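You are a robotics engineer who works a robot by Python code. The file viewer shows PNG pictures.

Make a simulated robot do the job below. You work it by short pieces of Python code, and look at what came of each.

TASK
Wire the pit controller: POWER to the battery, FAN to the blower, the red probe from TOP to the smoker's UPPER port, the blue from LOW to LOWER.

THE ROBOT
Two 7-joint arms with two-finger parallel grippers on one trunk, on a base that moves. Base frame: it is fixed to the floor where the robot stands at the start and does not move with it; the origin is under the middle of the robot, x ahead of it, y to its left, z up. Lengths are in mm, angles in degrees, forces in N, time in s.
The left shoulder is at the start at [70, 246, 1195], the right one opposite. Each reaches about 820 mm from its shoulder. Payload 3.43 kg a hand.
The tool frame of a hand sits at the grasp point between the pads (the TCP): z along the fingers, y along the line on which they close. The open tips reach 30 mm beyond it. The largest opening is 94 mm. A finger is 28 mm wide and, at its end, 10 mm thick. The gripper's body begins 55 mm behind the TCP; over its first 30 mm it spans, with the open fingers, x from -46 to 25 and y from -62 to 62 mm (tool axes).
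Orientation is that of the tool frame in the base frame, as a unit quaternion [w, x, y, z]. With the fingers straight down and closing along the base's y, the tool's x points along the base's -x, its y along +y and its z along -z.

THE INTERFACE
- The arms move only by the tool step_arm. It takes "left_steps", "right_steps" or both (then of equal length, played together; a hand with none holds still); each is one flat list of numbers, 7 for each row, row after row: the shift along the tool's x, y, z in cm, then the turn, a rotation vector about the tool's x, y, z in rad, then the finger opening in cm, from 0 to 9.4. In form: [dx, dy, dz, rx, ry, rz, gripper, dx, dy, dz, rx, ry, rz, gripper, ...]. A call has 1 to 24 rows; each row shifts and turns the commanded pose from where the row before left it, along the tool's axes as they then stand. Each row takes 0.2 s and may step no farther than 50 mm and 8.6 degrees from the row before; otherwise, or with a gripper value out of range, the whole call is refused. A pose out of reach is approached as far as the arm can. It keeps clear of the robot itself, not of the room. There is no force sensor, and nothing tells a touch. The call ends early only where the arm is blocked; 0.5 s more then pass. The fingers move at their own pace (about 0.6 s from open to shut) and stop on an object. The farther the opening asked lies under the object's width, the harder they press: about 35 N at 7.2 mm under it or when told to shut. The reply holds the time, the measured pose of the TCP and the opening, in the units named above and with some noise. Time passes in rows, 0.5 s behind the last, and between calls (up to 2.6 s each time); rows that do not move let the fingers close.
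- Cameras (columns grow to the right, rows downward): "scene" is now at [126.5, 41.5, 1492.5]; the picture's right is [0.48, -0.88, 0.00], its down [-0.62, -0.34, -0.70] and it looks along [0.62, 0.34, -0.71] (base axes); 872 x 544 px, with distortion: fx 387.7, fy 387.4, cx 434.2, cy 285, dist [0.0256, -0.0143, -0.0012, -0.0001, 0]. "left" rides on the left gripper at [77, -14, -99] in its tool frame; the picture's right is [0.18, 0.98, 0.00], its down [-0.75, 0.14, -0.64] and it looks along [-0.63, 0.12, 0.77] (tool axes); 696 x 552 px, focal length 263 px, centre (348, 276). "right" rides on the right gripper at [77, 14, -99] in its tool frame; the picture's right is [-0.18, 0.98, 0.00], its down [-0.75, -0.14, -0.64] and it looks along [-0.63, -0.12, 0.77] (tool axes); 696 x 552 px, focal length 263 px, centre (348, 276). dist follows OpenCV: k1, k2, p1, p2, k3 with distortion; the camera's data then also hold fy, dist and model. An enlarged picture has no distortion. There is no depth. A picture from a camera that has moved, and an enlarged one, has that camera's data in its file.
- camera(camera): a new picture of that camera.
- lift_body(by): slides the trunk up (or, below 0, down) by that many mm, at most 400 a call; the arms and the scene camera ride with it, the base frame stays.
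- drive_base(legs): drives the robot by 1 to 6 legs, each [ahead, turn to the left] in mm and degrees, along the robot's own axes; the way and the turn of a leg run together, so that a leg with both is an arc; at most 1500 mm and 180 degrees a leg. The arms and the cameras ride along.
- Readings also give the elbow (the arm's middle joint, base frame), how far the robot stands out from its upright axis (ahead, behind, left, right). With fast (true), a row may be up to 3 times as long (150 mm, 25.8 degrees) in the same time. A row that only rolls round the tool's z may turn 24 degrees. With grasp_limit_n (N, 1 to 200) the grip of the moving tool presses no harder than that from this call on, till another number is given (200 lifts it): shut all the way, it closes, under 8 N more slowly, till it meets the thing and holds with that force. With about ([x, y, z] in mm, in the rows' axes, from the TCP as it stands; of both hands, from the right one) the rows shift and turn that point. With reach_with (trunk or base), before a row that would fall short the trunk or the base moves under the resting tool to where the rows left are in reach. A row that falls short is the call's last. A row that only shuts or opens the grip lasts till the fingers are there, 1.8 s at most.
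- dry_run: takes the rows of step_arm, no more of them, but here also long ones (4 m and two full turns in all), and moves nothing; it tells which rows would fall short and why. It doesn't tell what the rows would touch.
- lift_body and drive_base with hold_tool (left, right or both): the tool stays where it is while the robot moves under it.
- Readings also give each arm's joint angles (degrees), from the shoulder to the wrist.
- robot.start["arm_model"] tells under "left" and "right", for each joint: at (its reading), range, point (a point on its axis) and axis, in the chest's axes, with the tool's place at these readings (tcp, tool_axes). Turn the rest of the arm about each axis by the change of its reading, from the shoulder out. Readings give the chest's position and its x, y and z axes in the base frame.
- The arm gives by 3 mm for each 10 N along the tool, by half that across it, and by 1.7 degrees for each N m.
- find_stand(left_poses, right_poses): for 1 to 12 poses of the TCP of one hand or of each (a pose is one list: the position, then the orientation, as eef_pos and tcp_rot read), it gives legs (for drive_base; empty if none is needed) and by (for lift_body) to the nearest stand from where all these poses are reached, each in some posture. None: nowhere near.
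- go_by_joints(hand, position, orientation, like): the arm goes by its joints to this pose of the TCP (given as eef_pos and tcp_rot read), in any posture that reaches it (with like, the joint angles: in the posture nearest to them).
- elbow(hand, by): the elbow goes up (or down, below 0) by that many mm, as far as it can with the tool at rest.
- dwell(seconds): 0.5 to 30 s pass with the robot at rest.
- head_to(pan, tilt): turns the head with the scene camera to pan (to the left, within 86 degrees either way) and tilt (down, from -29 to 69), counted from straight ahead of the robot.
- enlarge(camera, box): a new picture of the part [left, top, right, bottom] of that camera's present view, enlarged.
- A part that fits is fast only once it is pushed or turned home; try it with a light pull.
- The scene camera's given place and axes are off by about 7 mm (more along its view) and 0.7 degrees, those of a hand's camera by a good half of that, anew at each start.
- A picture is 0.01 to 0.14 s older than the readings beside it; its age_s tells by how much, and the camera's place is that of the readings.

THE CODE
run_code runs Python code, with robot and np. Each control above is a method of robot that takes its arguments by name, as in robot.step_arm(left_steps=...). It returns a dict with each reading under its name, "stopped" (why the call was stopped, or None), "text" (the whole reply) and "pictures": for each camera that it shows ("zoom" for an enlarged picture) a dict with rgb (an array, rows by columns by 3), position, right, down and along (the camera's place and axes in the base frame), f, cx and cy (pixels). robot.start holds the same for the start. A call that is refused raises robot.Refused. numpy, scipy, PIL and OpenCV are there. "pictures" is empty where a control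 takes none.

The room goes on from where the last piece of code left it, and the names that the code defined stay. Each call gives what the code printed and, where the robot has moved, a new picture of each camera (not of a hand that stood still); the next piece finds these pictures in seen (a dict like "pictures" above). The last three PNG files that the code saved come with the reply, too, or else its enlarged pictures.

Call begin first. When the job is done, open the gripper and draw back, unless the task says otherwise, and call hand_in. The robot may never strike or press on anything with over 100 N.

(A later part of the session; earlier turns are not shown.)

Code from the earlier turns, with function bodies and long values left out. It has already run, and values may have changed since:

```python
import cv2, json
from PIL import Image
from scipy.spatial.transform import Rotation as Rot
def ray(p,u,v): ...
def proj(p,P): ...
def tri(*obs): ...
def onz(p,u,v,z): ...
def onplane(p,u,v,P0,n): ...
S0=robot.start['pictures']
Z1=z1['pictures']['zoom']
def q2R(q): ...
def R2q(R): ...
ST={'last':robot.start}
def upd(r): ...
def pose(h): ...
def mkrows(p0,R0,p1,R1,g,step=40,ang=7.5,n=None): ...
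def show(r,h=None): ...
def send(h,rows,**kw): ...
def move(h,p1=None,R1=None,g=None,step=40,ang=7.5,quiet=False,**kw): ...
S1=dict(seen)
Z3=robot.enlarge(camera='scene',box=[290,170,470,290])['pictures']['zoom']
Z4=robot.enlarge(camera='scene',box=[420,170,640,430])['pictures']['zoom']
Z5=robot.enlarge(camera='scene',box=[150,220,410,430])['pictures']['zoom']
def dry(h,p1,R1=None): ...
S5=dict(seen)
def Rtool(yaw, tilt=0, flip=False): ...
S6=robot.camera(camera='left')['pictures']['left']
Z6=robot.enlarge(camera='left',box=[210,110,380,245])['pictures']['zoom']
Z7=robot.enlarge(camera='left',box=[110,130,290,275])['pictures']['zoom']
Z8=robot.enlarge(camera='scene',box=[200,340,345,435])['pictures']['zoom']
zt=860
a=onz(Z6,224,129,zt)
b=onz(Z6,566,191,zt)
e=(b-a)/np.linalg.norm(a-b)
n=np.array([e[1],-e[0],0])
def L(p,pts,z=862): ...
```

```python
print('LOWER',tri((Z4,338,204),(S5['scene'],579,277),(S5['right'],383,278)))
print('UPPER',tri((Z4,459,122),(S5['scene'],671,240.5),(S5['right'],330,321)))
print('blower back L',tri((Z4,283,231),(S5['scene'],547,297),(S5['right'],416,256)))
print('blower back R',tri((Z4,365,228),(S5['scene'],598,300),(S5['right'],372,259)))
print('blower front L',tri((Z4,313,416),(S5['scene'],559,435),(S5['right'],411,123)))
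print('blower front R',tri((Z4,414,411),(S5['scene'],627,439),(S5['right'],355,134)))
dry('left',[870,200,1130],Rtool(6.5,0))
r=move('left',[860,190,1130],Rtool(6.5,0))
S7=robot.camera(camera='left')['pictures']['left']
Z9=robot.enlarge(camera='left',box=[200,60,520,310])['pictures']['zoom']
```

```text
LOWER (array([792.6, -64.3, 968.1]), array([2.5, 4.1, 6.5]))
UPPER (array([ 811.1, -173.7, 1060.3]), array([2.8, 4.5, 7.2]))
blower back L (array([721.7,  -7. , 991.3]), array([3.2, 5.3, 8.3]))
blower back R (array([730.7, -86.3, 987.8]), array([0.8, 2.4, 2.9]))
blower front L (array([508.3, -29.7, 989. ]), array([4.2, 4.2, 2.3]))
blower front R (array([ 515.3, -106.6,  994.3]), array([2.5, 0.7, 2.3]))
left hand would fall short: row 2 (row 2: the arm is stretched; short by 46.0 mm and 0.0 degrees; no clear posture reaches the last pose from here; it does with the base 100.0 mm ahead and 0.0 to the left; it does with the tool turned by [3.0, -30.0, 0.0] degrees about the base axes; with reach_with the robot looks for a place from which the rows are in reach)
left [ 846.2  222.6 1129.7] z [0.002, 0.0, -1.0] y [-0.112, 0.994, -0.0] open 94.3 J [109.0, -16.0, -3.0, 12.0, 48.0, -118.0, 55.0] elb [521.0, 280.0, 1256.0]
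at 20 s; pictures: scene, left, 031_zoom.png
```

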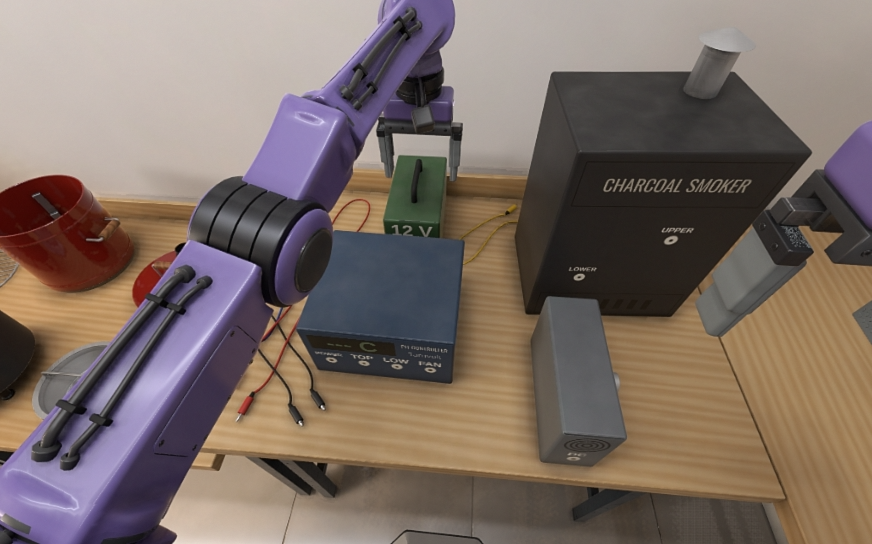

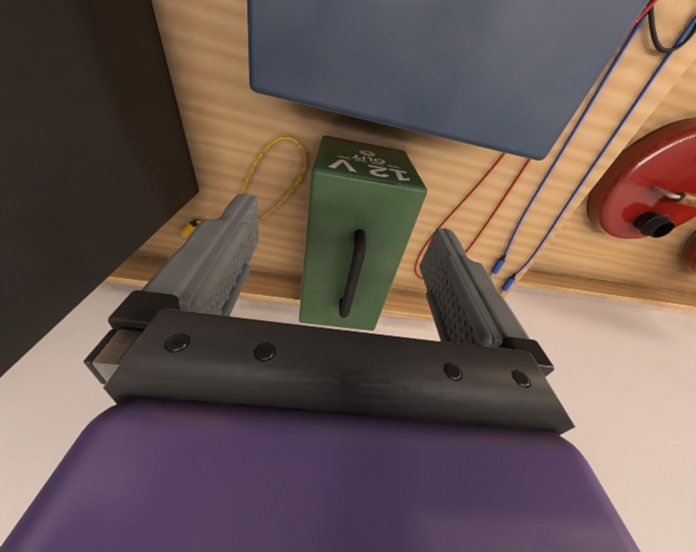

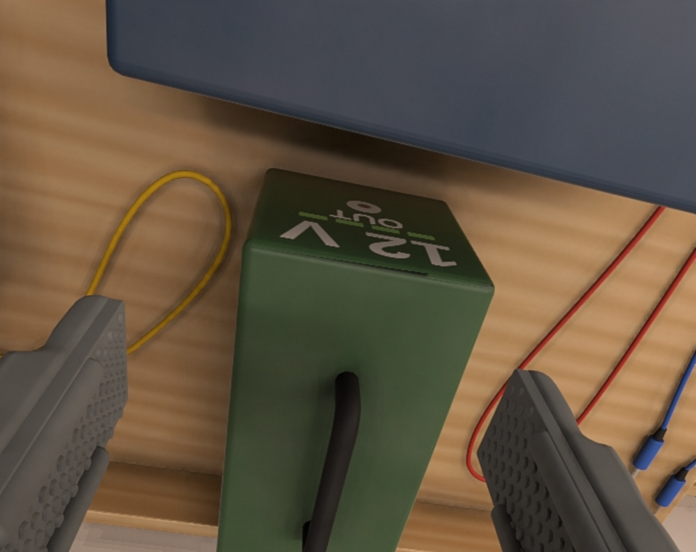

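```python
import time
print('yel',L(Z9,[(90,295),(110,250),(140,200),(165,178),(187,174),(215,190),(228,225),(220,262),(190,300),(128,352)]),onz(Z9,90,295,862),onz(Z9,128,352,862))
t=time.time()
r=move('left',[620,330,1130],Rtool(6.5,0))
for p,R in [([520,280,1000],Rtool(6,10)),([520,260,960],Rtool(6,25))]:
    dry('left',p,R)
print(time.time()-t)
```

```text
yel 267.2115649694765 [962.3  97.7 862. ] [997.7 125.4 862. ]
left [ 621.5  327.1 1132.9] z [0.004, 0.002, -1.0] y [-0.118, 0.993, 0.002] open 94.3 J [170.0, 0.0, 6.0, 112.0, 17.0, -68.0, 26.0] elb [321.0, 332.0, 1476.0]
every row is in reach
left hand would fall short: row 3 (row 3: joint 1, 4 at its end (1 is at the shoulder); short by 56.0 mm and 6.0 degrees; the last pose is in reach with the trunk moved by -200.0 mm; with reach_with the robot looks for a place from which the rows are in reach)
4.387474298477173
at 22 s; pictures: scene, left
```

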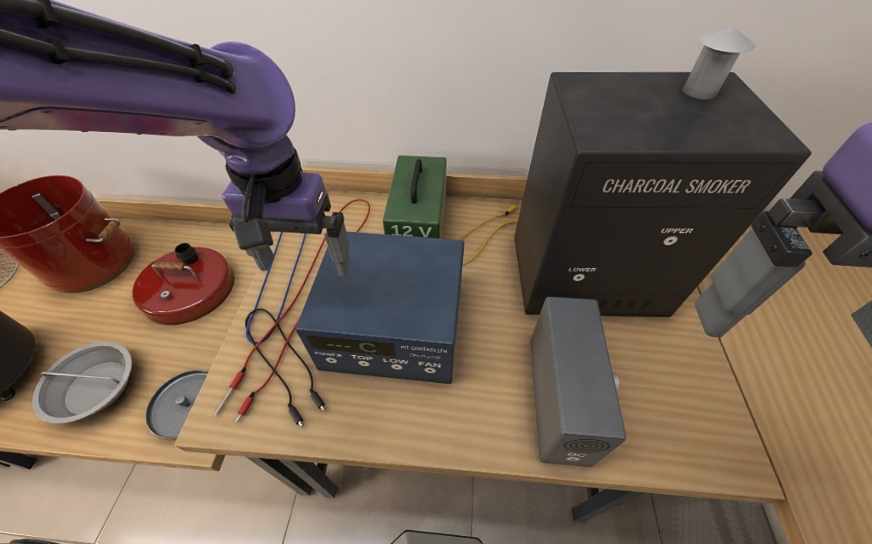

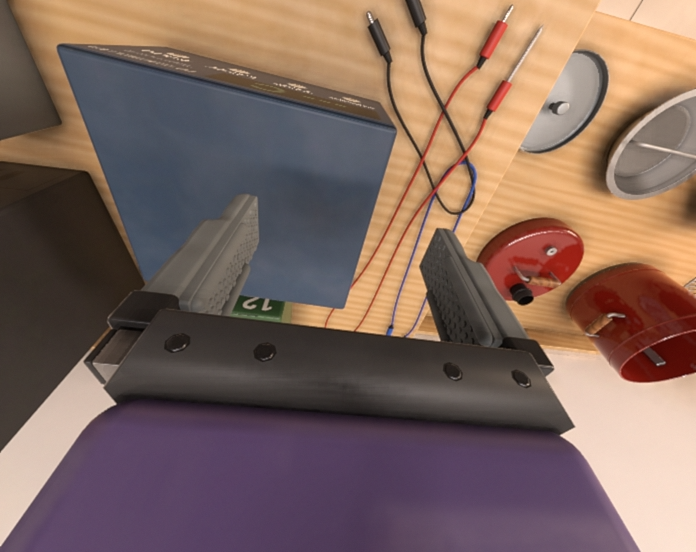

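```python
from scipy.optimize import least_squares
AM=robot.start['arm_model']
def chest(r=None):
    r=r or ST['last'];return np.array(r['chest position'],float),np.array(r['chest axes'],float).T
def fk(h,q,ch=None,pts=False):
    m=AM[h];R=np.eye(3);t=np.zeros(3);P=[]
    for i in range(7):
        p=np.array(m['point'][i]);a=np.array(m['axis'][i]);a=a/np.linalg.norm(a)
        P.append(R@p+t)
        Ri=Rot.from_rotvec(a*np.radians(q[i]-m['at'][i])).as_matrix()
        t=R@(p-Ri@p)+t;R=R@Ri
    c,C=ch or chest()
    pos=c+C@(R@np.array(m['tcp'])+t);Ro=C@R@np.array(m['tool_axes']).T
    if pts:return pos,Ro,np.array([c+C@p for p in P])
    return pos,Ro
for h in ('left','right'):
    p,R,P=fk(h,ST['last'][h+'_joint angles'],pts=True);print(p,pose(h)[0],P[3],ST['last'][h+'_elbow'])
def ik(h,p,R,q0,ch=None,w=0.02,qn=None):
    rg=np.array(AM[h]['range']);lo=rg[:,0]+1;hi=rg[:,1]-1
    qn=np.array(q0 if qn is None else qn,float)
    def f(q):
        a,B=fk(h,q,ch);return np.r_[a-p,Rot.from_matrix(R.T@B).as_rotvec()*300,w*(q-qn)]
    s=least_squares(f,np.clip(q0,lo+.1,hi-.1),bounds=(lo,hi),max_nfev=60)
    return s.x,np.linalg.norm(s.fun[:6])
def iks(h,p,R,ch=None,n=25,seed=0,pr=True):
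    rng=np.random.default_rng(seed);rg=np.array(AM[h]['range']);out=[]
    for i in range(n):
        q,e=ik(h,np.array(p,float),R,rng.uniform(rg[:,0],rg[:,1]),ch,w=0.005)
        if e<1 and not any(np.abs(q-o[0]).max()<12 for o in out):
            out.append((q,np.minimum(q-rg[:,0],rg[:,1]-q).min(),fk(h,q,ch,True)[2][3]))
    out.sort(key=lambda o:-o[1])
    if pr:
        for o in out[:8]:print(np.round(o[0]).tolist(),'marg',round(o[1]),'elb',o[2].round())
    return out
t=time.time()
print('left POWER');o=iks('left',[545,312,925],Rtool(6,25))
print('right blower');o=iks('right',[619,-57,1000],Rtool(6,0))
print(time.time()-t)
```

```text
[ 621.6  329.8 1132.7] [ 621.5  327.1 1132.9] [ 322.1  332.7 1475.8] [321.2, 331.7, 1475.8]
[ 513.6 -114.7 1295.1] [ 512.6 -115.8 1294.8] [ 370.4 -392.4 1360.2] [369.2, -394.5, 1359.3]
left POWER
right blower
[117.0, 54.0, 61.0, 126.0, 72.0, 90.0, -139.0] marg 18 elb [ 499. -361. 1269.]
[86.0, 58.0, 93.0, 126.0, 52.0, 111.0, -148.0] marg 18 elb [ 501. -371. 1185.]
[142.0, 37.0, 34.0, 126.0, 98.0, 65.0, -137.0] marg 18 elb [ 483. -306. 1369.]
[100.0, 57.0, 79.0, 126.0, -56.0, -102.0, 100.0] marg 18 elb [ 501. -370. 1221.]
[55.0, 51.0, 126.0, 126.0, -51.0, -138.0, 118.0] marg 18 elb [ 493. -354. 1095.]
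[66.0, 55.0, 114.0, 126.0, -54.0, -126.0, 112.0] marg 18 elb [ 498. -365. 1132.]
[112.0, 55.0, 66.0, 126.0, -55.0, -93.0, 96.0] marg 18 elb [ 500. -364. 1256.]
[149.0, 27.0, 26.0, 126.0, -38.0, -54.0, 68.0] marg 18 elb [ 470. -266. 1406.]
18.462138891220093
at 22 s; pictures: none, as the robot has not moved
```

```python
def rod(a,t):
    K=np.array([[0,-a[2],a[1]],[a[2],0,-a[0]],[-a[1],a[0],0]]);return np.eye(3)+np.sin(t)*K+(1-np.cos(t))*(K@K)
AMn={h:dict(p=np.array(AM[h]['point']),a=np.array([np.array(a)/np.linalg.norm(a) for a in AM[h]['axis']]),at=np.array(AM[h]['at']),tcp=np.array(AM[h]['tcp']),T=Rot.from_matrix(np.array(AM[h]['tool_axes']).T).as_matrix(),rg=np.array(AM[h]['range'])) for h in AM}
def fk2(h,q,ch):
    m=AMn[h];c,C=ch;R=C.copy();t=c.copy();P=np.zeros((7,3));A=np.zeros((7,3));d=np.radians(q-m['at'])
    for i in range(7):
        p=m['p'][i];P[i]=R@p+t;A[i]=R@m['a'][i];R=R@rod(m['a'][i],d[i]);t=P[i]-R@p
    return R@m['tcp']+t,R@m['T'],P,A
def ik(h,p,R,q0,ch=None,center=0.0,it=60):
    ch=ch or chest();rg=AMn[h]['rg'];q=np.clip(np.array(q0,float),rg[:,0]+1,rg[:,1]-1);mid=rg.mean(1);hw=(rg[:,1]-rg[:,0])/2
    for k in range(it):
        a,B,P,A=fk2(h,q,ch)
        e=np.r_[p-a,cv2.Rodrigues(R@B.T)[0].ravel()*300]
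        if np.linalg.norm(e)<0.05 and (center==0 or k>25):break
        J=np.vstack([np.cross(A,a-P).T,A.T*300])
        Jp=J.T@np.linalg.inv(J@J.T+100*np.eye(6));dq=Jp@e
        if center and k<26: dq+=(np.eye(7)-np.linalg.pinv(J)@J)@(-center*((q-mid)/hw)**5)
        dq=np.degrees(dq);s=np.abs(dq).max()
        if s>25:dq*=25/s
        q=np.clip(q+dq,rg[:,0]+1,rg[:,1]-1)
    return q,np.linalg.norm(e)
def marg(h,q):
    rg=AMn[h]['rg'];return np.minimum(q-rg[:,0],rg[:,1]-q).min()
def iks(h,p,R,ch=None,n=40,seed=0,pr=True,top=8):
    ch=ch or chest();rng=np.random.default_rng(seed);rg=AMn[h]['rg'];out=[]
    for i in range(n):
        q,e=ik(h,np.array(p,float),R,rng.uniform(rg[:,0],rg[:,1]),ch)
        if e<1 and not any(np.abs(q-o[0]).max()<15 for o in out):
            out.append((q,marg(h,q),fk2(h,q,ch)[2][3]))
    out.sort(key=lambda o:-o[1])
    if pr:
        for o in out[:top]:print(np.round(o[0]).tolist(),'marg',round(o[1]),'elb',o[2].round())
    return out
def mkch(x,y,yaw,z=1195): return np.array([x,y,z],float),Rot.from_euler('z',yaw,degrees=True).as_matrix()
t=time.time()
print('left POWER');o=iks('left',[545,312,925],Rtool(6,25),mkch(50,60,6.5))
print(time.time()-t)
dry('right',[619,-57,1090],Rtool(6,0))
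r=move('right',[610,-58,1090],Rtool(6,0))
```

```text
left POWER
[101.0, 51.0, 61.0, 115.0, -99.0, -69.0, 92.0] marg 29 elb [ 266.  544. 1220.]
[127.0, 31.0, 29.0, 115.0, -96.0, -42.0, 97.0] marg 29 elb [ 293.  475. 1329.]
[73.0, 56.0, 92.0, 115.0, -102.0, -85.0, 89.0] marg 29 elb [ 246.  554. 1142.]
[131.0, 25.0, 24.0, 115.0, 66.0, 36.0, -100.0] marg 29 elb [ 297.  450. 1348.]
[74.0, 56.0, 91.0, 115.0, 30.0, 84.0, -139.0] marg 29 elb [ 246.  554. 1145.]
[44.0, 50.0, 125.0, 115.0, -105.0, -101.0, 85.0] marg 22 elb [ 223.  534. 1059.]
[139.0, -8.0, 5.0, 115.0, 30.0, 2.0, -22.0] marg 15 elb [ 305.  295. 1392.]
[139.0, -10.0, 3.0, 115.0, 134.0, -2.0, -123.0] marg 13 elb [ 304.  282. 1391.]
1.3724761009216309
every row is in reach
right [ 608.1  -55.8 1093. ] z [-0.002, -0.0, -1.0] y [-0.106, 0.994, 0.0] open 94.0 J [133.0, 53.0, 61.0, 125.0, 84.0, 99.0, -146.0] elb [473.0, -362.0, 1316.0]
at 24 s; pictures: scene, right
```

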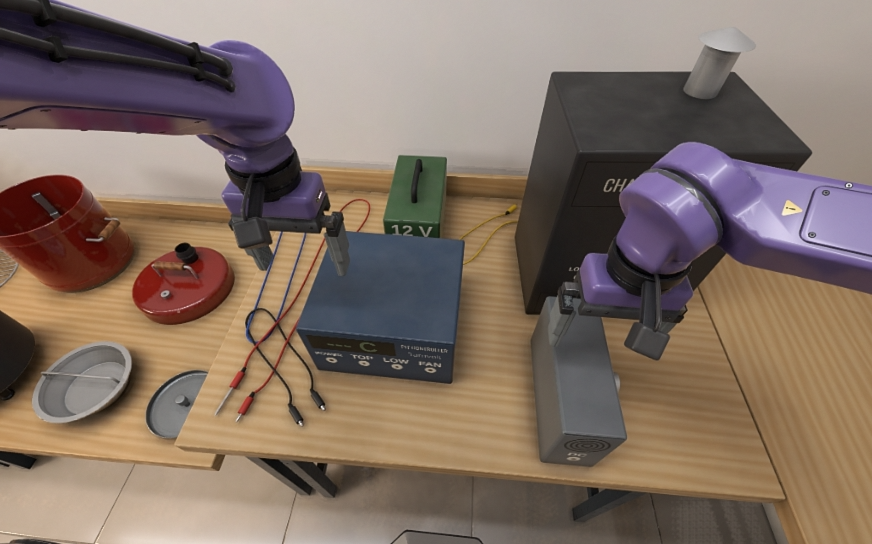

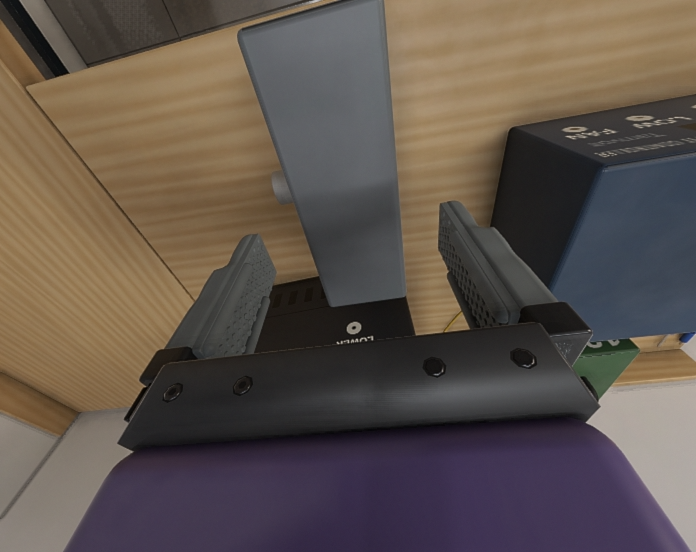

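```python
PT=dict(POWER=np.array([582.,317,905]),TOP=np.array([587.,262.5,905]),LOW=np.array([592.,208,905]),FAN=np.array([597.,153.6,905]),DC=np.array([511.,-70,893]),LOWER=np.array([790.,-64,969]),UPPER=np.array([809.,-173,1061]),OUT=np.array([850.,244,898]))
OBS=[]
def zoomat(cam,u,v,half):
    W,H=(872,544) if cam=='scene' else (696,552)
    hw=half*W/H
    l=int(round(min(max(u-hw,0),W-2*hw)));t=int(round(min(max(v-half,0),H-2*half)))
    r=robot.enlarge(camera=cam,box=[l,t,min(W,int(round(l+2*hw))),min(H,int(round(t+2*half)))])
    return r['pictures']['zoom']
def discs(z):
    g=cv2.GaussianBlur(z['rgb'].astype(np.float32).mean(2),(0,0),1.2)
    out=[]
    for th in (60,80,100,120,140,160):
        m=(g>th).astype(np.uint8)
        cs,hi=cv2.findContours(m,cv2.RETR_CCOMP,cv2.CHAIN_APPROX_NONE)
        if hi is None: continue
        for i,c in enumerate(cs):
            if hi[0][i][3]!=-1 or hi[0][i][2]==-1 or len(c)<50: continue
            (cx,cy),(a,b),an=cv2.fitEllipse(c)
            if min(a,b)<8: continue
            p=c[:,0,:]-[cx,cy];t=np.radians(an);Rm=np.array([[np.cos(t),np.sin(t)],[-np.sin(t),np.cos(t)]]);p=p@Rm.T
            res=np.std(np.hypot(p[:,0]/(a/2),p[:,1]/(b/2)))
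            j=hi[0][i][2];ch=[]
            while j!=-1: ch.append(cs[j]);j=hi[0][j][0]
            k=max(ch,key=cv2.contourArea);fr=cv2.contourArea(k)/cv2.contourArea(c)
            if res<0.03 and 0.02<fr<0.28 and len(k)>5:
                M=cv2.moments(k);hx,hy=M['m10']/M['m00'],M['m01']/M['m00']
                if np.hypot(hx-cx,hy-cy)<0.15*max(a,b): out.append((cx,cy,a,b,res,fr,hx,hy))
    grp=[]
    for o in out:
        for gq in grp:
            if np.hypot(gq[0][0]-o[0],gq[0][1]-o[1])<8: gq.append(o);break
        else: grp.append([o])
    return [np.median(np.array(gq),0) for gq in grp]
def finddisc(cam,pic,name,half=46,tol=9,P=None):
    P=PT[name] if P is None else P
    if (P-pic['position'])@pic['along']<20: return None
    u,v=proj(pic,P);H,W=pic['rgb'].shape[:2]
    if not(8<u<W-8 and 8<v<H-8): return None
    z=zoomat(cam,u,v,half);best=None
    for d in discs(z):
        o,dr=ray(z,d[0],d[1]);e=np.linalg.norm(np.cross(P-o,dr))
        if e<tol and (best is None or e<best[0]):best=(e,d)
    if best is None:return None
    return z,best[1],best[0]
def slim(z): return {a:b for a,b in z.items() if a!='rgb'}
def collect(cam,names,tol=14):
    pic=robot.camera(camera=cam)['pictures'][cam];got=[]
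    for nm in names:
        f=finddisc(cam,pic,nm,tol=tol)
        if f: OBS.append((cam,nm,slim(f[0]),f[1][0],f[1][1],ST['last']['robot x, y, heading']));got.append((nm,round(f[2],1)))
    print(cam,got);return pic
t=time.time()
pic=collect('right',PT);print(time.time()-t)
pic=collect('scene',PT);print(time.time()-t)
r=robot.dwell(seconds=0.5);print(r['clock']);show(r)
```

```text
right [('LOW', np.float64(11.4)), ('FAN', np.float64(10.7)), ('LOWER', np.float64(9.9))]
9.583675861358643
scene [('POWER', np.float64(1.2)), ('TOP', np.float64(1.5)), ('LOW', np.float64(1.8)), ('FAN', np.float64(2.1)), ('DC', np.float64(1.1))]
26.801620483398438
24.5
left [ 620.5  329.4 1130.9] z [0.002, -0.002, -1.0] y [-0.118, 0.993, -0.002] open 94.3 J [170.0, 0.0, 6.0, 112.0, 17.0, -68.0, 26.0] elb [323.0, 336.0, 1475.0]
right [ 608.5  -55.6 1092.8] z [0.0, 0.0, -1.0] y [-0.106, 0.994, 0.0] open 94.0 J [133.0, 53.0, 61.0, 126.0, 84.0, 98.0, -146.0] elb [470.0, -363.0, 1316.0]
at 24 s; pictures: scene, 053_zoom.png, 054_zoom.png, 055_zoom.png
```

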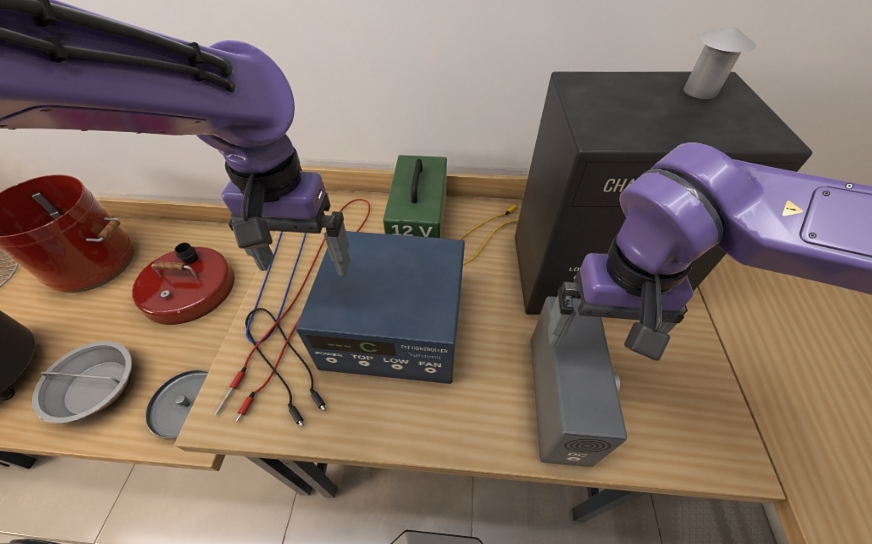

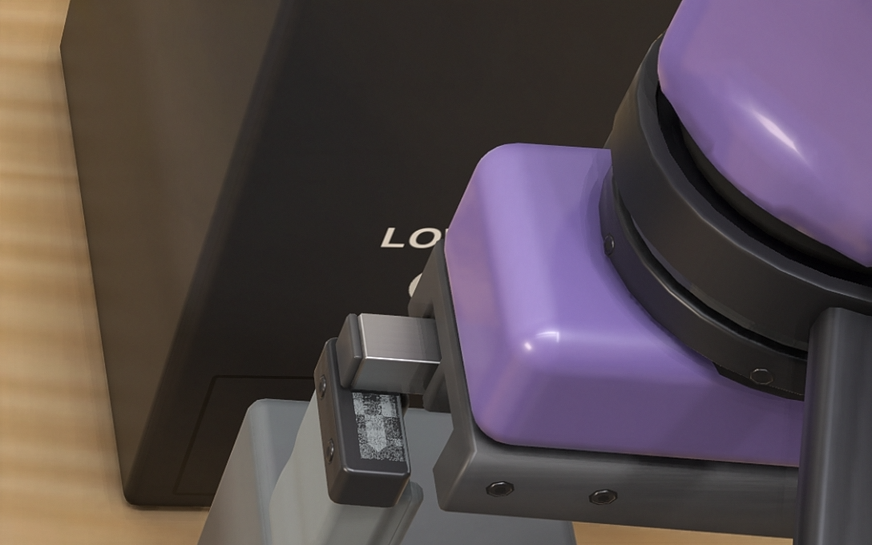

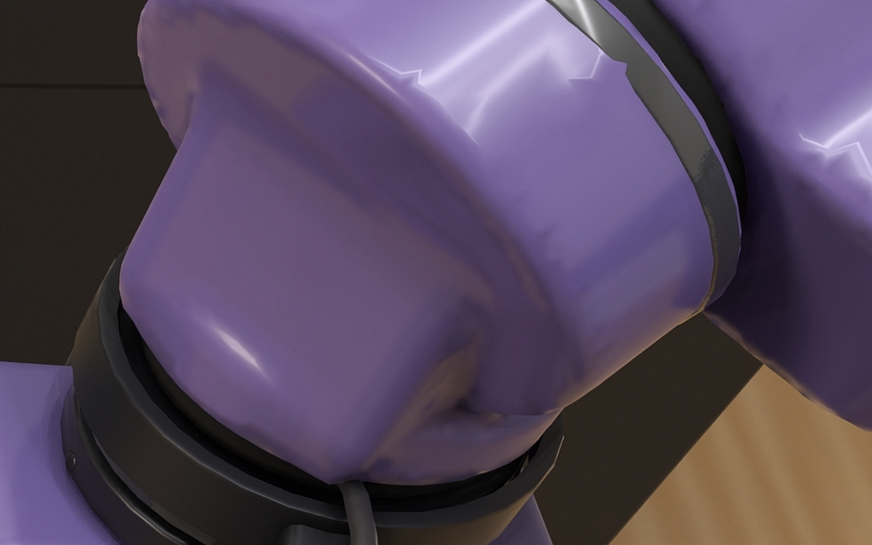

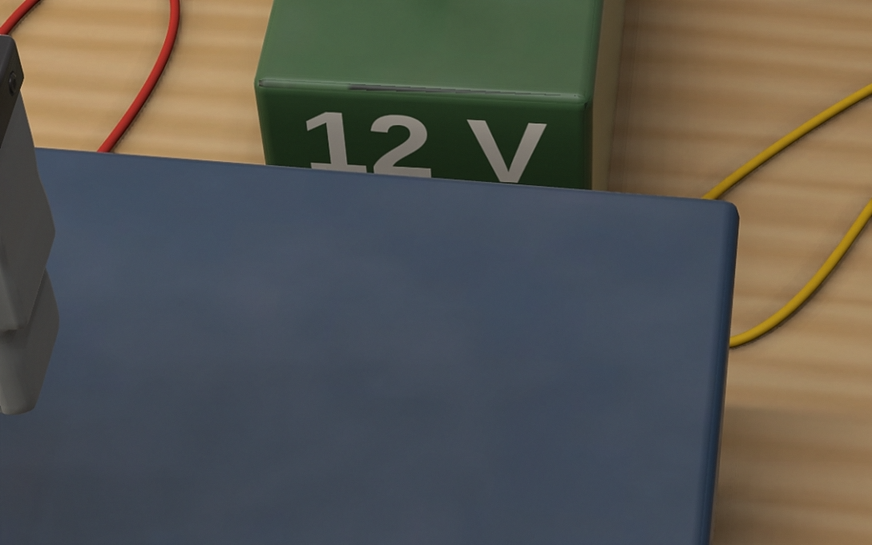

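```python
def blank():
    Image.new('RGB',(8,8)).save('blank.png')
def canreach(h,p,R):
    q=np.array(ST['last'][h+'_joint angles']);p0,R0=pose(h);rv=Rot.from_matrix(R0.T@R).as_rotvec();m=99
    for s in np.linspace(0.1,1,10):
        q,e=ik(h,p0+s*(np.array(p)-p0),R0@Rot.from_rotvec(rv*s).as_matrix(),q);m=min(m,marg(h,q))
        if e>1:return False
    return True
def visit(h,views,names):
    for p,R in views:
        if not canreach(h,p,R): print('skip',p);continue
        r=move(h,p,R,quiet=True);r=upd(robot.dwell(seconds=1.0));show(r,h)
        collect(h,names)
views=[([620,-120,1080],Rtool(15,15)),([680,-130,1090],Rtool(-5,20)),([600,-150,1110],Rtool(35,10)),([560,0,1080],Rtool(40,0)),([540,60,1060],Rtool(25,0)),([520,-40,1110],Rtool(15,-10))]
visit('right',views,['POWER','TOP','LOW','FAN','DC','LOWER','UPPER'])
blank()
```

```text
right [ 619.  -119.1 1077.5] z [0.255, 0.064, -0.965] y [-0.259, 0.966, -0.005] open 94.0 J [140.0, 74.0, 53.0, 137.0, 66.0, 94.0, -157.0] elb [406.0, -424.0, 1264.0]
right [('FAN', np.float64(9.6)), ('LOWER', np.float64(9.8))]
right [ 684.  -133.7 1089.2] z [0.34, -0.025, -0.94] y [0.088, 0.996, 0.005] open 94.0 J [137.0, 66.0, 53.0, 127.0, 62.0, 93.0, -139.0] elb [429.0, -407.0, 1283.0]
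right [('UPPER', np.float64(9.8))]
skip [600, -150, 1110]
right [ 557.7    3.3 1080.5] z [-0.001, 0.004, -1.0] y [-0.643, 0.766, 0.004] open 94.0 J [130.0, 44.0, 66.0, 130.0, 89.0, 92.0, -163.0] elb [497.0, -322.0, 1337.0]
right []
right [ 537.5   60.5 1060. ] z [-0.003, -0.007, -1.0] y [-0.424, 0.906, -0.005] open 94.0 J [125.0, 31.0, 70.0, 127.0, 89.0, 87.0, -137.0] elb [529.0, -262.0, 1336.0]
right [('POWER', np.float64(11.4)), ('FAN', np.float64(9.4)), ('UPPER', np.float64(13.0))]
right [ 522.3  -41.2 1110.2] z [-0.163, -0.046, -0.986] y [-0.261, 0.965, -0.002] open 94.0 J [136.0, 52.0, 66.0, 133.0, 95.0, 104.0, -149.0] elb [467.0, -355.0, 1331.0]
right [('POWER', np.float64(11.7)), ('TOP', np.float64(11.3)), ('LOW', np.float64(10.8))]
at 36 s; pictures: scene, right, blank.png
```

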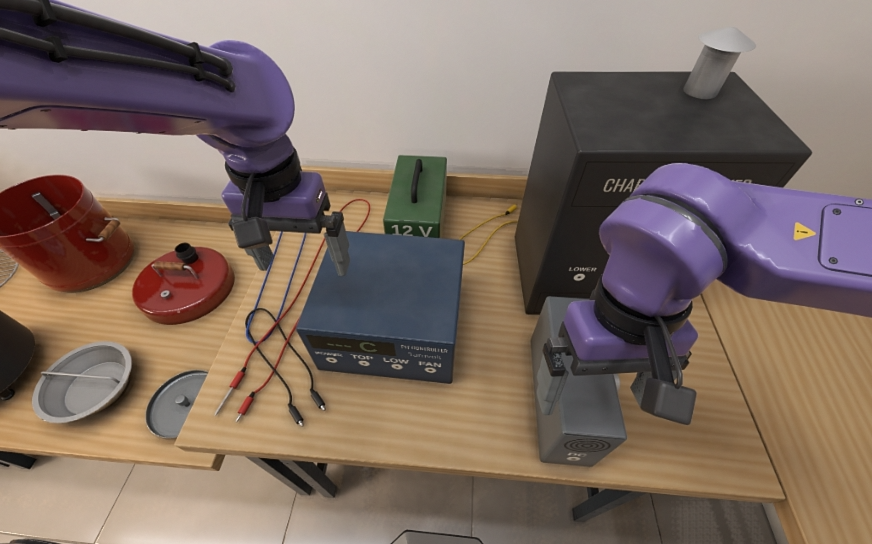

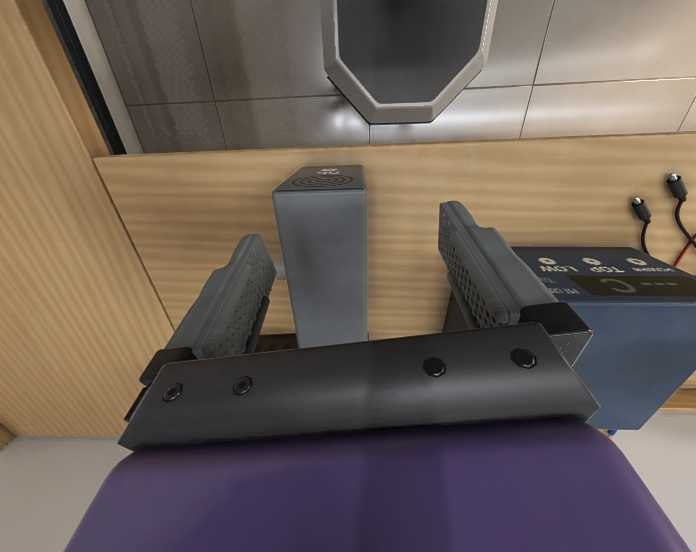

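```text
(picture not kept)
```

```python
r=upd(robot.drive_base(legs=[[-150,0]]));print(r['robot x, y, heading'],r['chest position']);show(r)
def Rt(yaw,tilt=0,roll=0):
    a=np.radians(yaw);f=np.array([np.cos(a),np.sin(a),0])
    return Rot.from_rotvec(f*np.radians(roll)).as_matrix()@Rtool(yaw,tilt)
r=move('left',[430,470,1130])
views=[([450,-60,1060],Rt(10,10)),([450,120,1000],Rt(30,10)),([500,190,960],Rt(15,20)),([500,220,960],Rt(-15,15,15)),([480,60,980],Rt(-25,5)),([560,100,1080],Rt(-25,25)),([660,-140,1080],Rt(20,30)),([720,-160,1090],Rt(0,25,-10))]
visit('right',views,['POWER','TOP','LOW','FAN','DC','LOWER','UPPER'])
blank()
```

```text
[53.9, 57.8, 6.3] [49.4, 55.9, 1194.6]
left [ 471.2  313.  1132.7] z [0.004, -0.002, -1.0] y [-0.116, 0.993, -0.002] open 94.3 J [170.0, 0.0, 6.0, 112.0, 17.0, -68.0, 26.0] elb [175.0, 317.0, 1472.0]
right [ 372.3  -57.8 1110.8] z [-0.161, -0.043, -0.986] y [-0.259, 0.966, -0.0] open 94.0 J [136.0, 52.0, 66.0, 133.0, 95.0, 104.0, -149.0] elb [319.0, -376.0, 1330.0]
left [ 434.1  471.8 1131.2] z [0.004, -0.004, -1.0] y [-0.116, 0.993, -0.004] open 94.3 J [170.0, 66.0, 20.0, 113.0, -30.0, -108.0, 64.0] elb [115.0, 576.0, 1313.0]
right [ 450.5  -60.4 1058.3] z [0.171, 0.029, -0.985] y [-0.176, 0.984, -0.001] open 94.0 J [132.0, 54.0, 59.0, 135.0, 74.0, 88.0, -135.0] elb [322.0, -382.0, 1310.0]
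right [('POWER', np.float64(12.1)), ('TOP', np.float64(11.8)), ('LOW', np.float64(11.5)), ('DC', np.float64(4.9))]
right [ 446.9  121.7 1001.5] z [0.149, 0.083, -0.985] y [-0.496, 0.868, -0.002] open 94.0 J [115.0, 17.0, 68.0, 114.0, 76.0, 76.0, -132.0] elb [417.0, -210.0, 1305.0]
right [('TOP', np.float64(11.6)), ('LOW', np.float64(10.9)), ('FAN', np.float64(10.0)), ('DC', np.float64(7.8))]
right [499.5 191.9 959.5] z [0.331, 0.094, -0.939] y [-0.262, 0.965, 0.004] open 94.0 J [109.0, 2.0, 64.0, 97.0, 65.0, 72.0, -112.0] elb [425.0, -134.0, 1273.0]
right [('TOP', np.float64(10.3)), ('LOW', np.float64(9.3)), ('FAN', np.float64(8.2))]
right [501.8 219.3 960.1] z [0.314, 0.172, -0.934] y [0.252, 0.933, 0.256] open 94.0 J [102.0, 2.0, 70.0, 93.0, 60.0, 74.0, -82.0] elb [430.0, -131.0, 1246.0]
right [('POWER', np.float64(9.2)), ('TOP', np.float64(8.1)), ('LOW', np.float64(7.1)), ('FAN', np.float64(6.6)), ('DC', np.float64(11.9))]
right [479.9  61.5 980.1] z [0.077, -0.033, -0.997] y [0.422, 0.906, 0.002] open 94.0 J [110.0, 25.0, 66.0, 111.0, 73.0, 85.0, -91.0] elb [418.0, -249.0, 1279.0]
right [('LOW', np.float64(9.9)), ('FAN', np.float64(9.2))]
right [ 563.    95.8 1079.4] z [0.383, -0.183, -0.905] y [0.425, 0.905, -0.004] open 94.0 J [123.0, 11.0, 65.0, 95.0, 69.0, 94.0, -99.0] elb [398.0, -181.0, 1342.0]
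right [('FAN', np.float64(7.9)), ('LOWER', np.float64(12.2))]
right [ 657.  -139.8 1077.9] z [0.471, 0.173, -0.865] y [-0.343, 0.939, 0.001] open 94.0 J [127.0, 59.0, 54.0, 107.0, 73.0, 65.0, -164.0] elb [322.0, -396.0, 1283.0]
right [('LOWER', np.float64(11.9)), ('UPPER', np.float64(12.0))]
right [ 719.8 -159.9 1091.9] z [0.426, -0.153, -0.892] y [-0.003, 0.985, -0.17] open 94.0 J [125.0, 40.0, 50.0, 86.0, 70.0, 78.0, -156.0] elb [373.0, -322.0, 1317.0]
right [('LOWER', np.float64(10.5)), ('UPPER', np.float64(10.1))]
at 60 s; pictures: scene, right, left, blank.png
```

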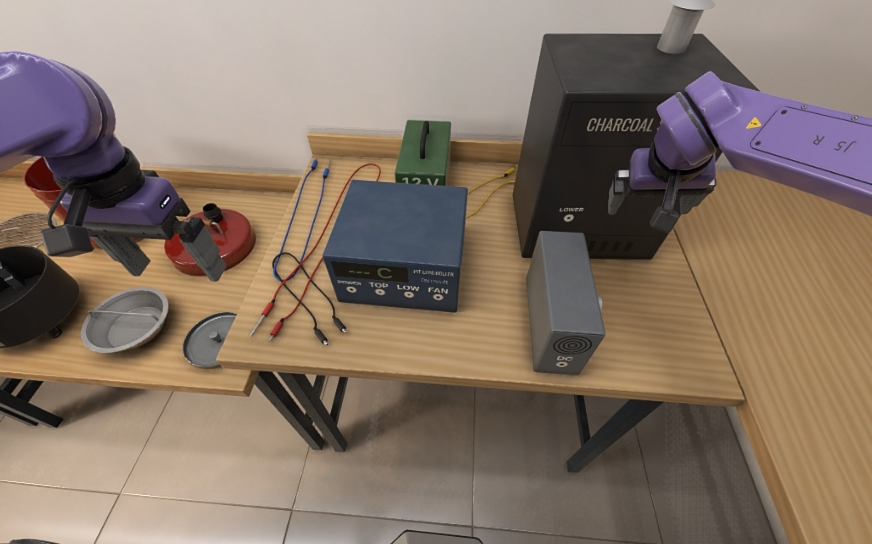

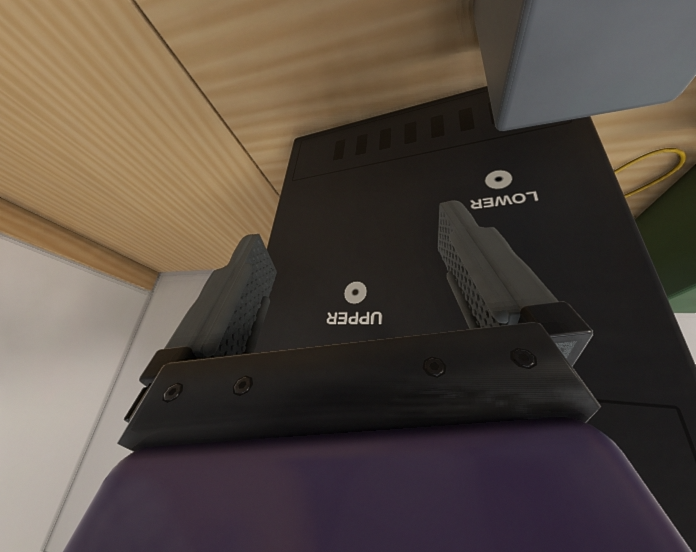

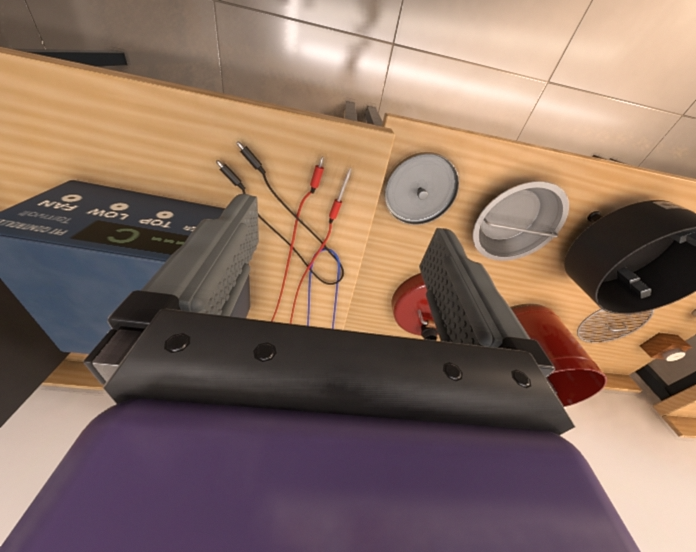

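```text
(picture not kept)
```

```python
ZT=857.
def mkbox(fl,fr,depth,top):
    fl=np.array(fl,float);fr=np.array(fr,float);e=(fl-fr);w=np.linalg.norm(e);e/=w;n=np.array([e[1],-e[0]])
    c=(fl+fr)/2+n*depth/2
    return dict(c=np.r_[c,(top+ZT)/2],R=np.array([[n[0],e[0],0],[n[1],e[1],0],[0,0,1]]),h=np.array([depth/2,w/2,(top-ZT)/2]))
BOX=dict(ctl=mkbox((578,350),(600,117),212,995),batt=mkbox((843,300),(857,190),205,982),smoker=mkbox((776,3),(824,-272),212,1210),blower=mkbox((507,-30),(515,-108),216,993))
BOX['table']=mkbox((414,512),(520,-375),640,ZT);BOX['table']['c'][2]=ZT-20;BOX['table']['h'][2]=20
def grid(x,y,z,s=9):
    ax=[np.linspace(a,b,max(2,int(np.ceil((b-a)/s))+1)) for a,b in (x,y,z)]
    G=np.array(np.meshgrid(*ax)).reshape(3,-1).T
    m=np.zeros(len(G),bool)
    for i,(a,b) in enumerate((x,y,z)): m|=np.isclose(G[:,i],a)|np.isclose(G[:,i],b)
    return G[m]
def handpts(h,op):
    s=-1 if h=='left' else 1;o=op/2;P={}
    f=[]
    for sg in (1,-1):
        for G in (grid((-14,14),(o,o+10),(5,30)),grid((-14,14),(o,o+17),(-55,5))):
            G=G.copy();G[:,1]*=sg;f.append(G)
    P['finger']=np.vstack(f)
    P['body']=np.vstack([grid((-46,25),(-62,62),(-85,-55)),grid((-48,35),(-62,62),(-130,-85),14),grid((-48,48),(-48,48),(-235,-130),16)])
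    c=np.array([77,14*s,-99.]);r_=np.array([0.18*-s,0.98,0]);al=np.array([-0.63,-0.12*s,0.77]);dn=np.cross(al,r_)
    G=grid((-22,22),(-22,22),(-26,3));P['cam']=c+G[:,:1]*r_+G[:,1:2]*dn+G[:,2:]*al
    return P
def sdf(b,P):
    q=np.abs((P-b['c'])@b['R'])-b['h'];return np.linalg.norm(np.maximum(q,0),axis=1)+np.minimum(q.max(1),0)
def clear(h,p,R,op=94,skip=(),n=3):
    out=[]
    for k,G in handpts(h,op).items():
        W=np.array(p)+G@R.T
        for nm,b in BOX.items():
            if (k,nm) in skip or nm in skip: continue
            out.append((round(float(sdf(b,W).min()),1),k,nm))
    out.sort();return out[:n]
def pathclear(h,p,R,op=94,skip=(),p0=None,R0=None):
    if p0 is None:p0,R0=pose(h)
    rv=Rot.from_matrix(R0.T@R).as_rotvec();p=np.array(p,float)
    N=int(max(3,np.linalg.norm(p-p0)/12,np.degrees(np.linalg.norm(rv))/5))
    return min(clear(h,p0+s*(p-p0),R0@Rot.from_rotvec(rv*s).as_matrix(),op,skip)[0] for s in np.linspace(0,1,N+1)[1:])
def visit(h,views,names):
    for p,R in views:
        c=pathclear(h,p,R)
        if c[0]<15: print('too near',p,c);continue
        if not canreach(h,p,R): print('skip',p);continue
        r=move(h,p,R,quiet=True);r=upd(robot.dwell(seconds=1.0));show(r,h)
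        collect(h,names)
print(pathclear('right',[520,-230,1130],Rt(6,0)))
r=move('right',[520,-230,1130],Rt(6,0))
views=[([480,360,1000],Rt(-15,10)),([500,290,960],Rt(6,20)),([490,230,960],Rt(35,10)),([500,230,970],Rt(-20,10,15)),([480,130,990],Rt(0,5,-15)),([450,100,1040],Rt(-35,10)),([600,60,1090],Rt(-25,25)),([480,330,1000],Rt(20,0,10))]
visit('left',views,['POWER','TOP','LOW','FAN','DC','LOWER','UPPER'])
blank()
```

```text
(62.6, 'finger', 'smoker')
right [ 565.  -213.5 1123.1] z [0.103, -0.04, -0.994] y [-0.072, 0.996, -0.048] open 94.0 J [160.0, 49.0, 23.0, 108.0, 95.0, 87.0, -173.0] elb [263.0, -381.0, 1372.0]
left [478.8 357.6 997.9] z [0.163, -0.045, -0.986] y [0.257, 0.966, -0.002] open 94.3 J [136.0, 59.0, 37.0, 122.0, -62.0, -72.0, 50.0] elb [194.0, 562.0, 1296.0]
left [('POWER', np.float64(2.2)), ('TOP', np.float64(1.1)), ('LOWER', np.float64(11.9))]
left [499.3 293.3 960.5] z [0.341, 0.034, -0.939] y [-0.105, 0.994, -0.002] open 94.3 J [129.0, 42.0, 38.0, 124.0, -86.0, -58.0, 95.0] elb [265.0, 512.0, 1318.0]
left [('POWER', np.float64(5.3)), ('TOP', np.float64(4.0)), ('FAN', np.float64(3.5))]
left [488.9 231.  960. ] z [0.142, 0.101, -0.985] y [-0.571, 0.821, 0.002] open 94.3 J [127.0, 25.0, 42.0, 116.0, -62.0, -63.0, 121.0] elb [312.0, 437.0, 1341.0]
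left [('POWER', np.float64(5.6)), ('TOP', np.float64(4.8)), ('FAN', np.float64(4.1))]
left [502.7 228.  970.2] z [0.249, 0.185, -0.951] y [0.327, 0.908, 0.262] open 94.3 J [124.0, 26.0, 48.0, 116.0, -70.0, -73.0, 76.0] elb [314.0, 443.0, 1325.0]
left [('TOP', np.float64(4.6)), ('LOW', np.float64(3.4)), ('FAN', np.float64(3.1))]
left [480.6 132.5 989.6] z [0.09, -0.257, -0.962] y [0.004, 0.966, -0.258] open 94.3 J [118.0, 29.0, 58.0, 114.0, -57.0, -58.0, 83.0] elb [320.0, 453.0, 1306.0]
left [('LOW', np.float64(3.6)), ('FAN', np.float64(2.6)), ('DC', np.float64(10.7)), ('UPPER', np.float64(13.1))]
left [ 449.    98.5 1039.8] z [0.139, -0.104, -0.985] y [0.573, 0.819, -0.006] open 94.3 J [123.0, 22.0, 66.0, 116.0, -53.0, -72.0, 65.0] elb [319.0, 420.0, 1336.0]
left [('POWER', np.float64(8.4)), ('TOP', np.float64(7.5)), ('LOW', np.float64(6.4))]
left [ 600.6   60.1 1091.8] z [0.381, -0.174, -0.908] y [0.421, 0.907, 0.003] open 94.3 J [118.0, 12.0, 69.0, 89.0, -60.0, -68.0, 62.0] elb [347.0, 370.0, 1322.0]
left [('FAN', np.float64(5.4)), ('LOWER', np.float64(6.2))]
left [477.3 328.6 995.5] z [-0.053, 0.165, -0.985] y [-0.337, 0.925, 0.173] open 94.3 J [132.0, 39.0, 40.0, 113.0, -47.0, -83.0, 93.0] elb [265.0, 498.0, 1333.0]
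left [('POWER', np.float64(3.7)), ('LOW', np.float64(2.1))]
at 83 s; pictures: scene, right, left, blank.png
```

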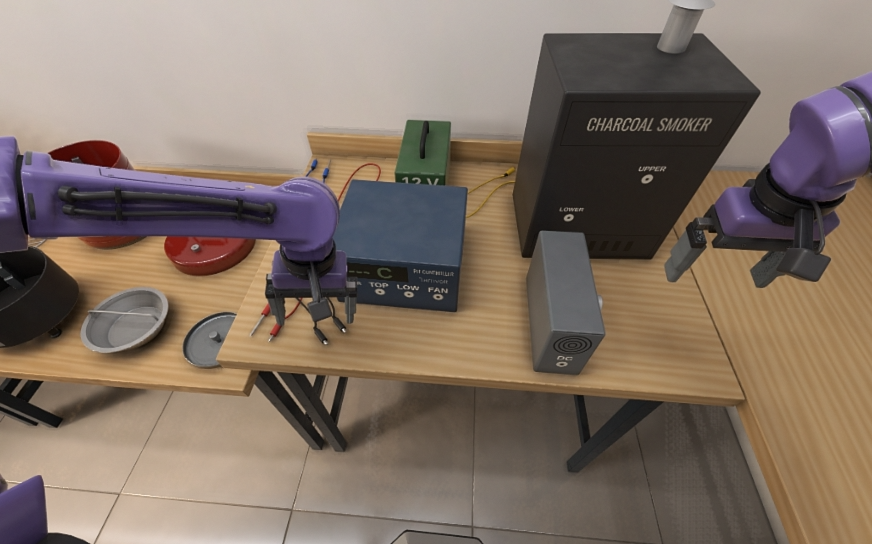

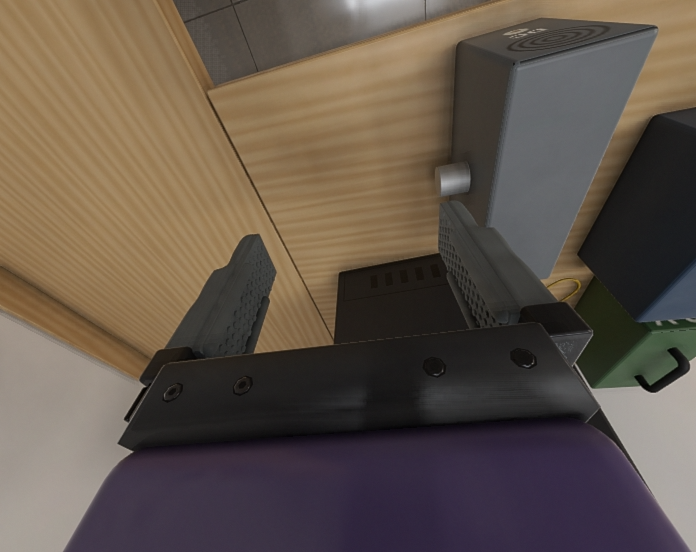

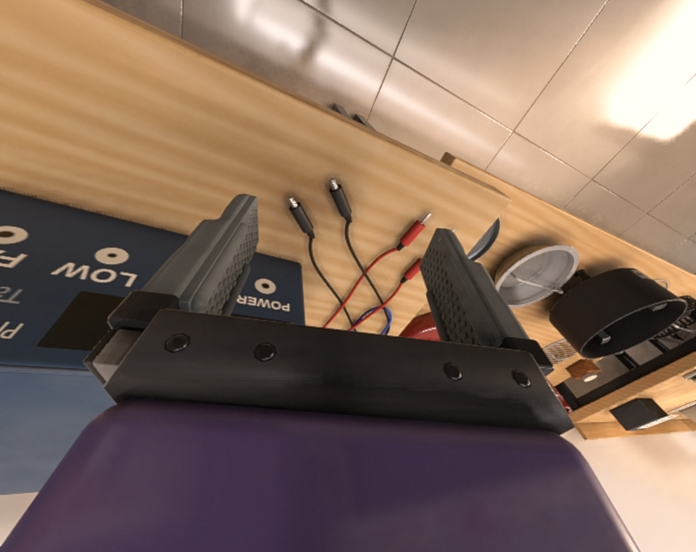

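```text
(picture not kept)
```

```python
pic=collect('scene',['TOP','LOW','FAN','DC','LOWER','UPPER'])
CAL={c:np.zeros(6) for c in ('left','right','scene')}
def cal(p,cam,x=None):
    x=CAL[cam] if x is None else x
    C=np.column_stack([p['right'],p['down'],p['along']]);U,_,Vt=np.linalg.svd(C);C=U@Vt
    q=dict(p);q['position']=np.array(p['position'])+C@x[:3];C2=C@Rot.from_rotvec(np.radians(x[3:6])).as_matrix()
    q['right'],q['down'],q['along']=C2.T
    return q
def BA(OB):
    names=sorted({o[1] for o in OB});cams=['left','right','scene']
    def f(x,full=False):
        r=[]
        for cam,nm,z,u,v,_ in OB:
            q=cal(z,cam,x[6*cams.index(cam):][:6]);o,d=ray(q,u,v);P=x[18+3*names.index(nm):][:3]
            e=np.cross(P-o,d);dist=np.linalg.norm(P-o)
            r.append(e if full else e/np.hypot(0.3,dist*0.0012))
        if full:return np.array(r)
        pr=np.r_[x[0:3]/3,x[3:6]/.4,x[6:9]/3,x[9:12]/.4,x[12:15]/6,x[15:18]/.7]
        return np.r_[np.concatenate(r),pr]
    x0=np.r_[CAL['left'],CAL['right'],CAL['scene'],np.concatenate([PT[n] for n in names])]
    s=least_squares(f,x0,loss='soft_l1',f_scale=2)
    cov=np.linalg.inv(s.jac.T@s.jac);sd=np.sqrt(np.diag(cov))
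    for i,c in enumerate(cams): CAL[c]=s.x[6*i:6*i+6];print(c,np.round(CAL[c],2).tolist(),'sd',np.round(sd[6*i:6*i+6],2).tolist())
    for i,n in enumerate(names): PT[n]=s.x[18+3*i:][:3];print(n,PT[n],sd[18+3*i:][:3])
    e=np.linalg.norm(f(s.x,True),axis=1);print(e)
BA(OBS);blank()
```

```text
scene [('TOP', np.float64(0.8)), ('LOW', np.float64(1.2)), ('FAN', np.float64(1.4)), ('DC', np.float64(1.9)), ('LOWER', np.float64(2.8)), ('UPPER', np.float64(3.0))]
left [1.87, -0.41, 3.18, -0.36, 0.1, -0.1] sd [0.55, 0.75, 0.41, 0.13, 0.09, 0.05]
right [-0.72, -1.96, 3.19, 0.42, 0.11, -0.27] sd [0.41, 0.66, 0.44, 0.1, 0.06, 0.05]
scene [1.37, -4.12, -10.27, -0.04, -0.37, -0.13] sd [3.11, 3.25, 1.24, 0.27, 0.25, 0.1]
DC [507.7 -70.1 900.9] [0.5 0.5 0.8]
FAN [595.9 157.7 910.1] [0.4 0.3 0.6]
LOW [590.9 212.5 909.9] [0.4 0.3 0.7]
LOWER [783.  -61.1 979.3] [0.5 0.4 0.6]
POWER [580.9 322.7 909.3] [0.4 0.4 0.6]
TOP [586.3 267.7 909.6] [0.4 0.4 0.6]
UPPER [ 801.1 -168.9 1070.4] [1.2 0.5 0.6]
[0.8 0.8 1.1 0.5 0.4 0.1 0.2 0.3 2.1 1.9 1.1 0.5 0.3 0.8 0.3 0.3 0.6 0.5 0.2 0.3 0.4 0.4 0.4 0.5 0.4 0.2 0.1 0.1 0.3 0.5 0.5 0.5 0.6 0.1 0.2 1.6 0.7 0.2 0.5
 0.1 0.2 0.4 0.5 0.7 0.6 0.5 1.1 0.3 0.2 0.4 1.4 1.4 1.4 1.2 1.1 0.5 1.2 0.3 0.5 0.8 0.7 0.8 0.4 0.8 0.2 0.2 0.3 0.3 0.5 0.3]
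at 83 s; pictures: blank.png
```

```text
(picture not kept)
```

```python
S8=dict(seen)
cs=lambda p:cal(p,'scene');cl=lambda p:cal(p,'left');cr=lambda p:cal(p,'right')
print('table corner',tri((cs(Z1),25,478),(cl(S0['left']),391,124),(cr(S0['right']),686,87)))
print('red tip',tri((cs(Z1),113,438),(cs(Z8),112,433),(cl(S0['left']),363,154),(cr(S0['right']),644,131)))
print('blk1',tri((cs(Z8),608,493),(cl(S8['left']),334,180)))
print('blk2',tri((cs(Z8),733,404),(cl(S8['left']),291,197)))
print('ctl fr bottom',tri((cs(Z5),719,380),(cs(S5['scene']),451,382),(cr(S5['right']),475,160)))
print('ctl back',tri((cl(S6),147,99),(cs(S5['scene']),464,240),(cl(S7),250,89)),tri((cl(S6),455,168),(cs(S5['scene']),333,231),(cl(S7),544,160)))
print('batt top',tri((cl(Z6),82,282),(cs(S5['scene']),441,223),(cl(Z9),246,243)),tri((cl(Z6),567,359),(cs(S5['scene']),384,220),(cl(Z9),494,289)))
print('batt bot',tri((cl(Z6),224,129),(cl(Z9),268,168)),tri((cl(Z6),566,191),(cl(Z9),444,202)))
print('OUT',tri((cl(Z6),375,202),(cl(Z9),363,207)))
print('batt back',tri((cs(S5['scene']),447,158),(cl(S7),299,322)),tri((cs(S5['scene']),398,156),(cl(S7),374,330)))
print('handle',tri((cs(Z3),292,258),(cl(Z9),346,380)),tri((cs(Z3),312,160),(cl(Z9),312,530)))
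print('blower back L',tri((cs(Z4),283,231),(cs(S5['scene']),547,297),(cr(S5['right']),416,256)))
print('blower back R',tri((cs(Z4),365,228),(cs(S5['scene']),598,300),(cr(S5['right']),372,259)))
print('blower front L',tri((cs(Z4),313,416),(cs(S5['scene']),559,435),(cr(S5['right']),411,123),(cr(S8['right']),658,27)))
print('blower front R',tri((cs(Z4),414,411),(cs(S5['scene']),627,439),(cr(S5['right']),355,134),(cr(S8['right']),516,62)))
print('smoker',tri((cs(Z4),511,268),(cr(S8['right']),339,273)),tri((cs(S1['scene']),453,163),(cs(S5['scene']),578,154)))
```

```text
table corner (array([415.3, 527.8, 855. ]), array([0.6, 0.5, 0.8]))
red tip (array([470.7, 489.6, 861.9]), array([1. , 1.4, 1.4, 1. ]))
blk1 (array([490.8, 356.9, 828.7]), array([0.3, 0.3]))
blk2 (array([515.2, 320.9, 855.4]), array([0.1, 0.1]))
ctl fr bottom (array([602.9, 122.9, 859.4]), array([1.4, 2.1, 1.3]))
ctl back (array([811.1, 142.1, 999.4]), array([0.3, 0.1, 0.3])) (array([789. , 379.3, 995.7]), array([0.9, 0.8, 0.2]))
batt top (array([858.5, 194.8, 986.3]), array([0.7, 1.8, 1.7])) (array([844.1, 301.4, 987.9]), array([0.5, 0.8, 0.4]))
batt bot (array([856.9, 196.2, 861.7]), array([0.3, 0.3])) (array([844.8, 302.2, 856.2]), array([0.1, 0.1]))
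OUT (array([848.2, 248.1, 911.7]), array([0., 0.]))
batt back (array([1076.7,  222.2,  979.6]), array([0.1, 0.1])) (array([1062.6,  332.6,  979.2]), array([0.2, 0.2]))
handle (array([904.7, 255.6, 989.3]), array([0.3, 0.3])) (array([1014.4,  270.4,  983.2]), array([0.4, 0.4]))
blower back L (array([718.5,  -6. , 995.7]), array([0.3, 1.7, 1.8]))
blower back R (array([723.6, -84.3, 997.1]), array([1.5, 1.5, 3. ]))
blower front L (array([505.4, -30.1, 994.6]), array([2.7, 3.3, 1. , 0.3]))
blower front R (array([ 512.7, -106.8, 1000.2]), array([0.9, 1.2, 1.6, 0.9]))
smoker (array([ 809.3, -263.7,  873.9]), array([0.2, 0.2])) (array([ 761. ,    9.3, 1221.2]), array([0.1, 0.1]))
at 83 s; pictures: none, as the robot has not moved
```

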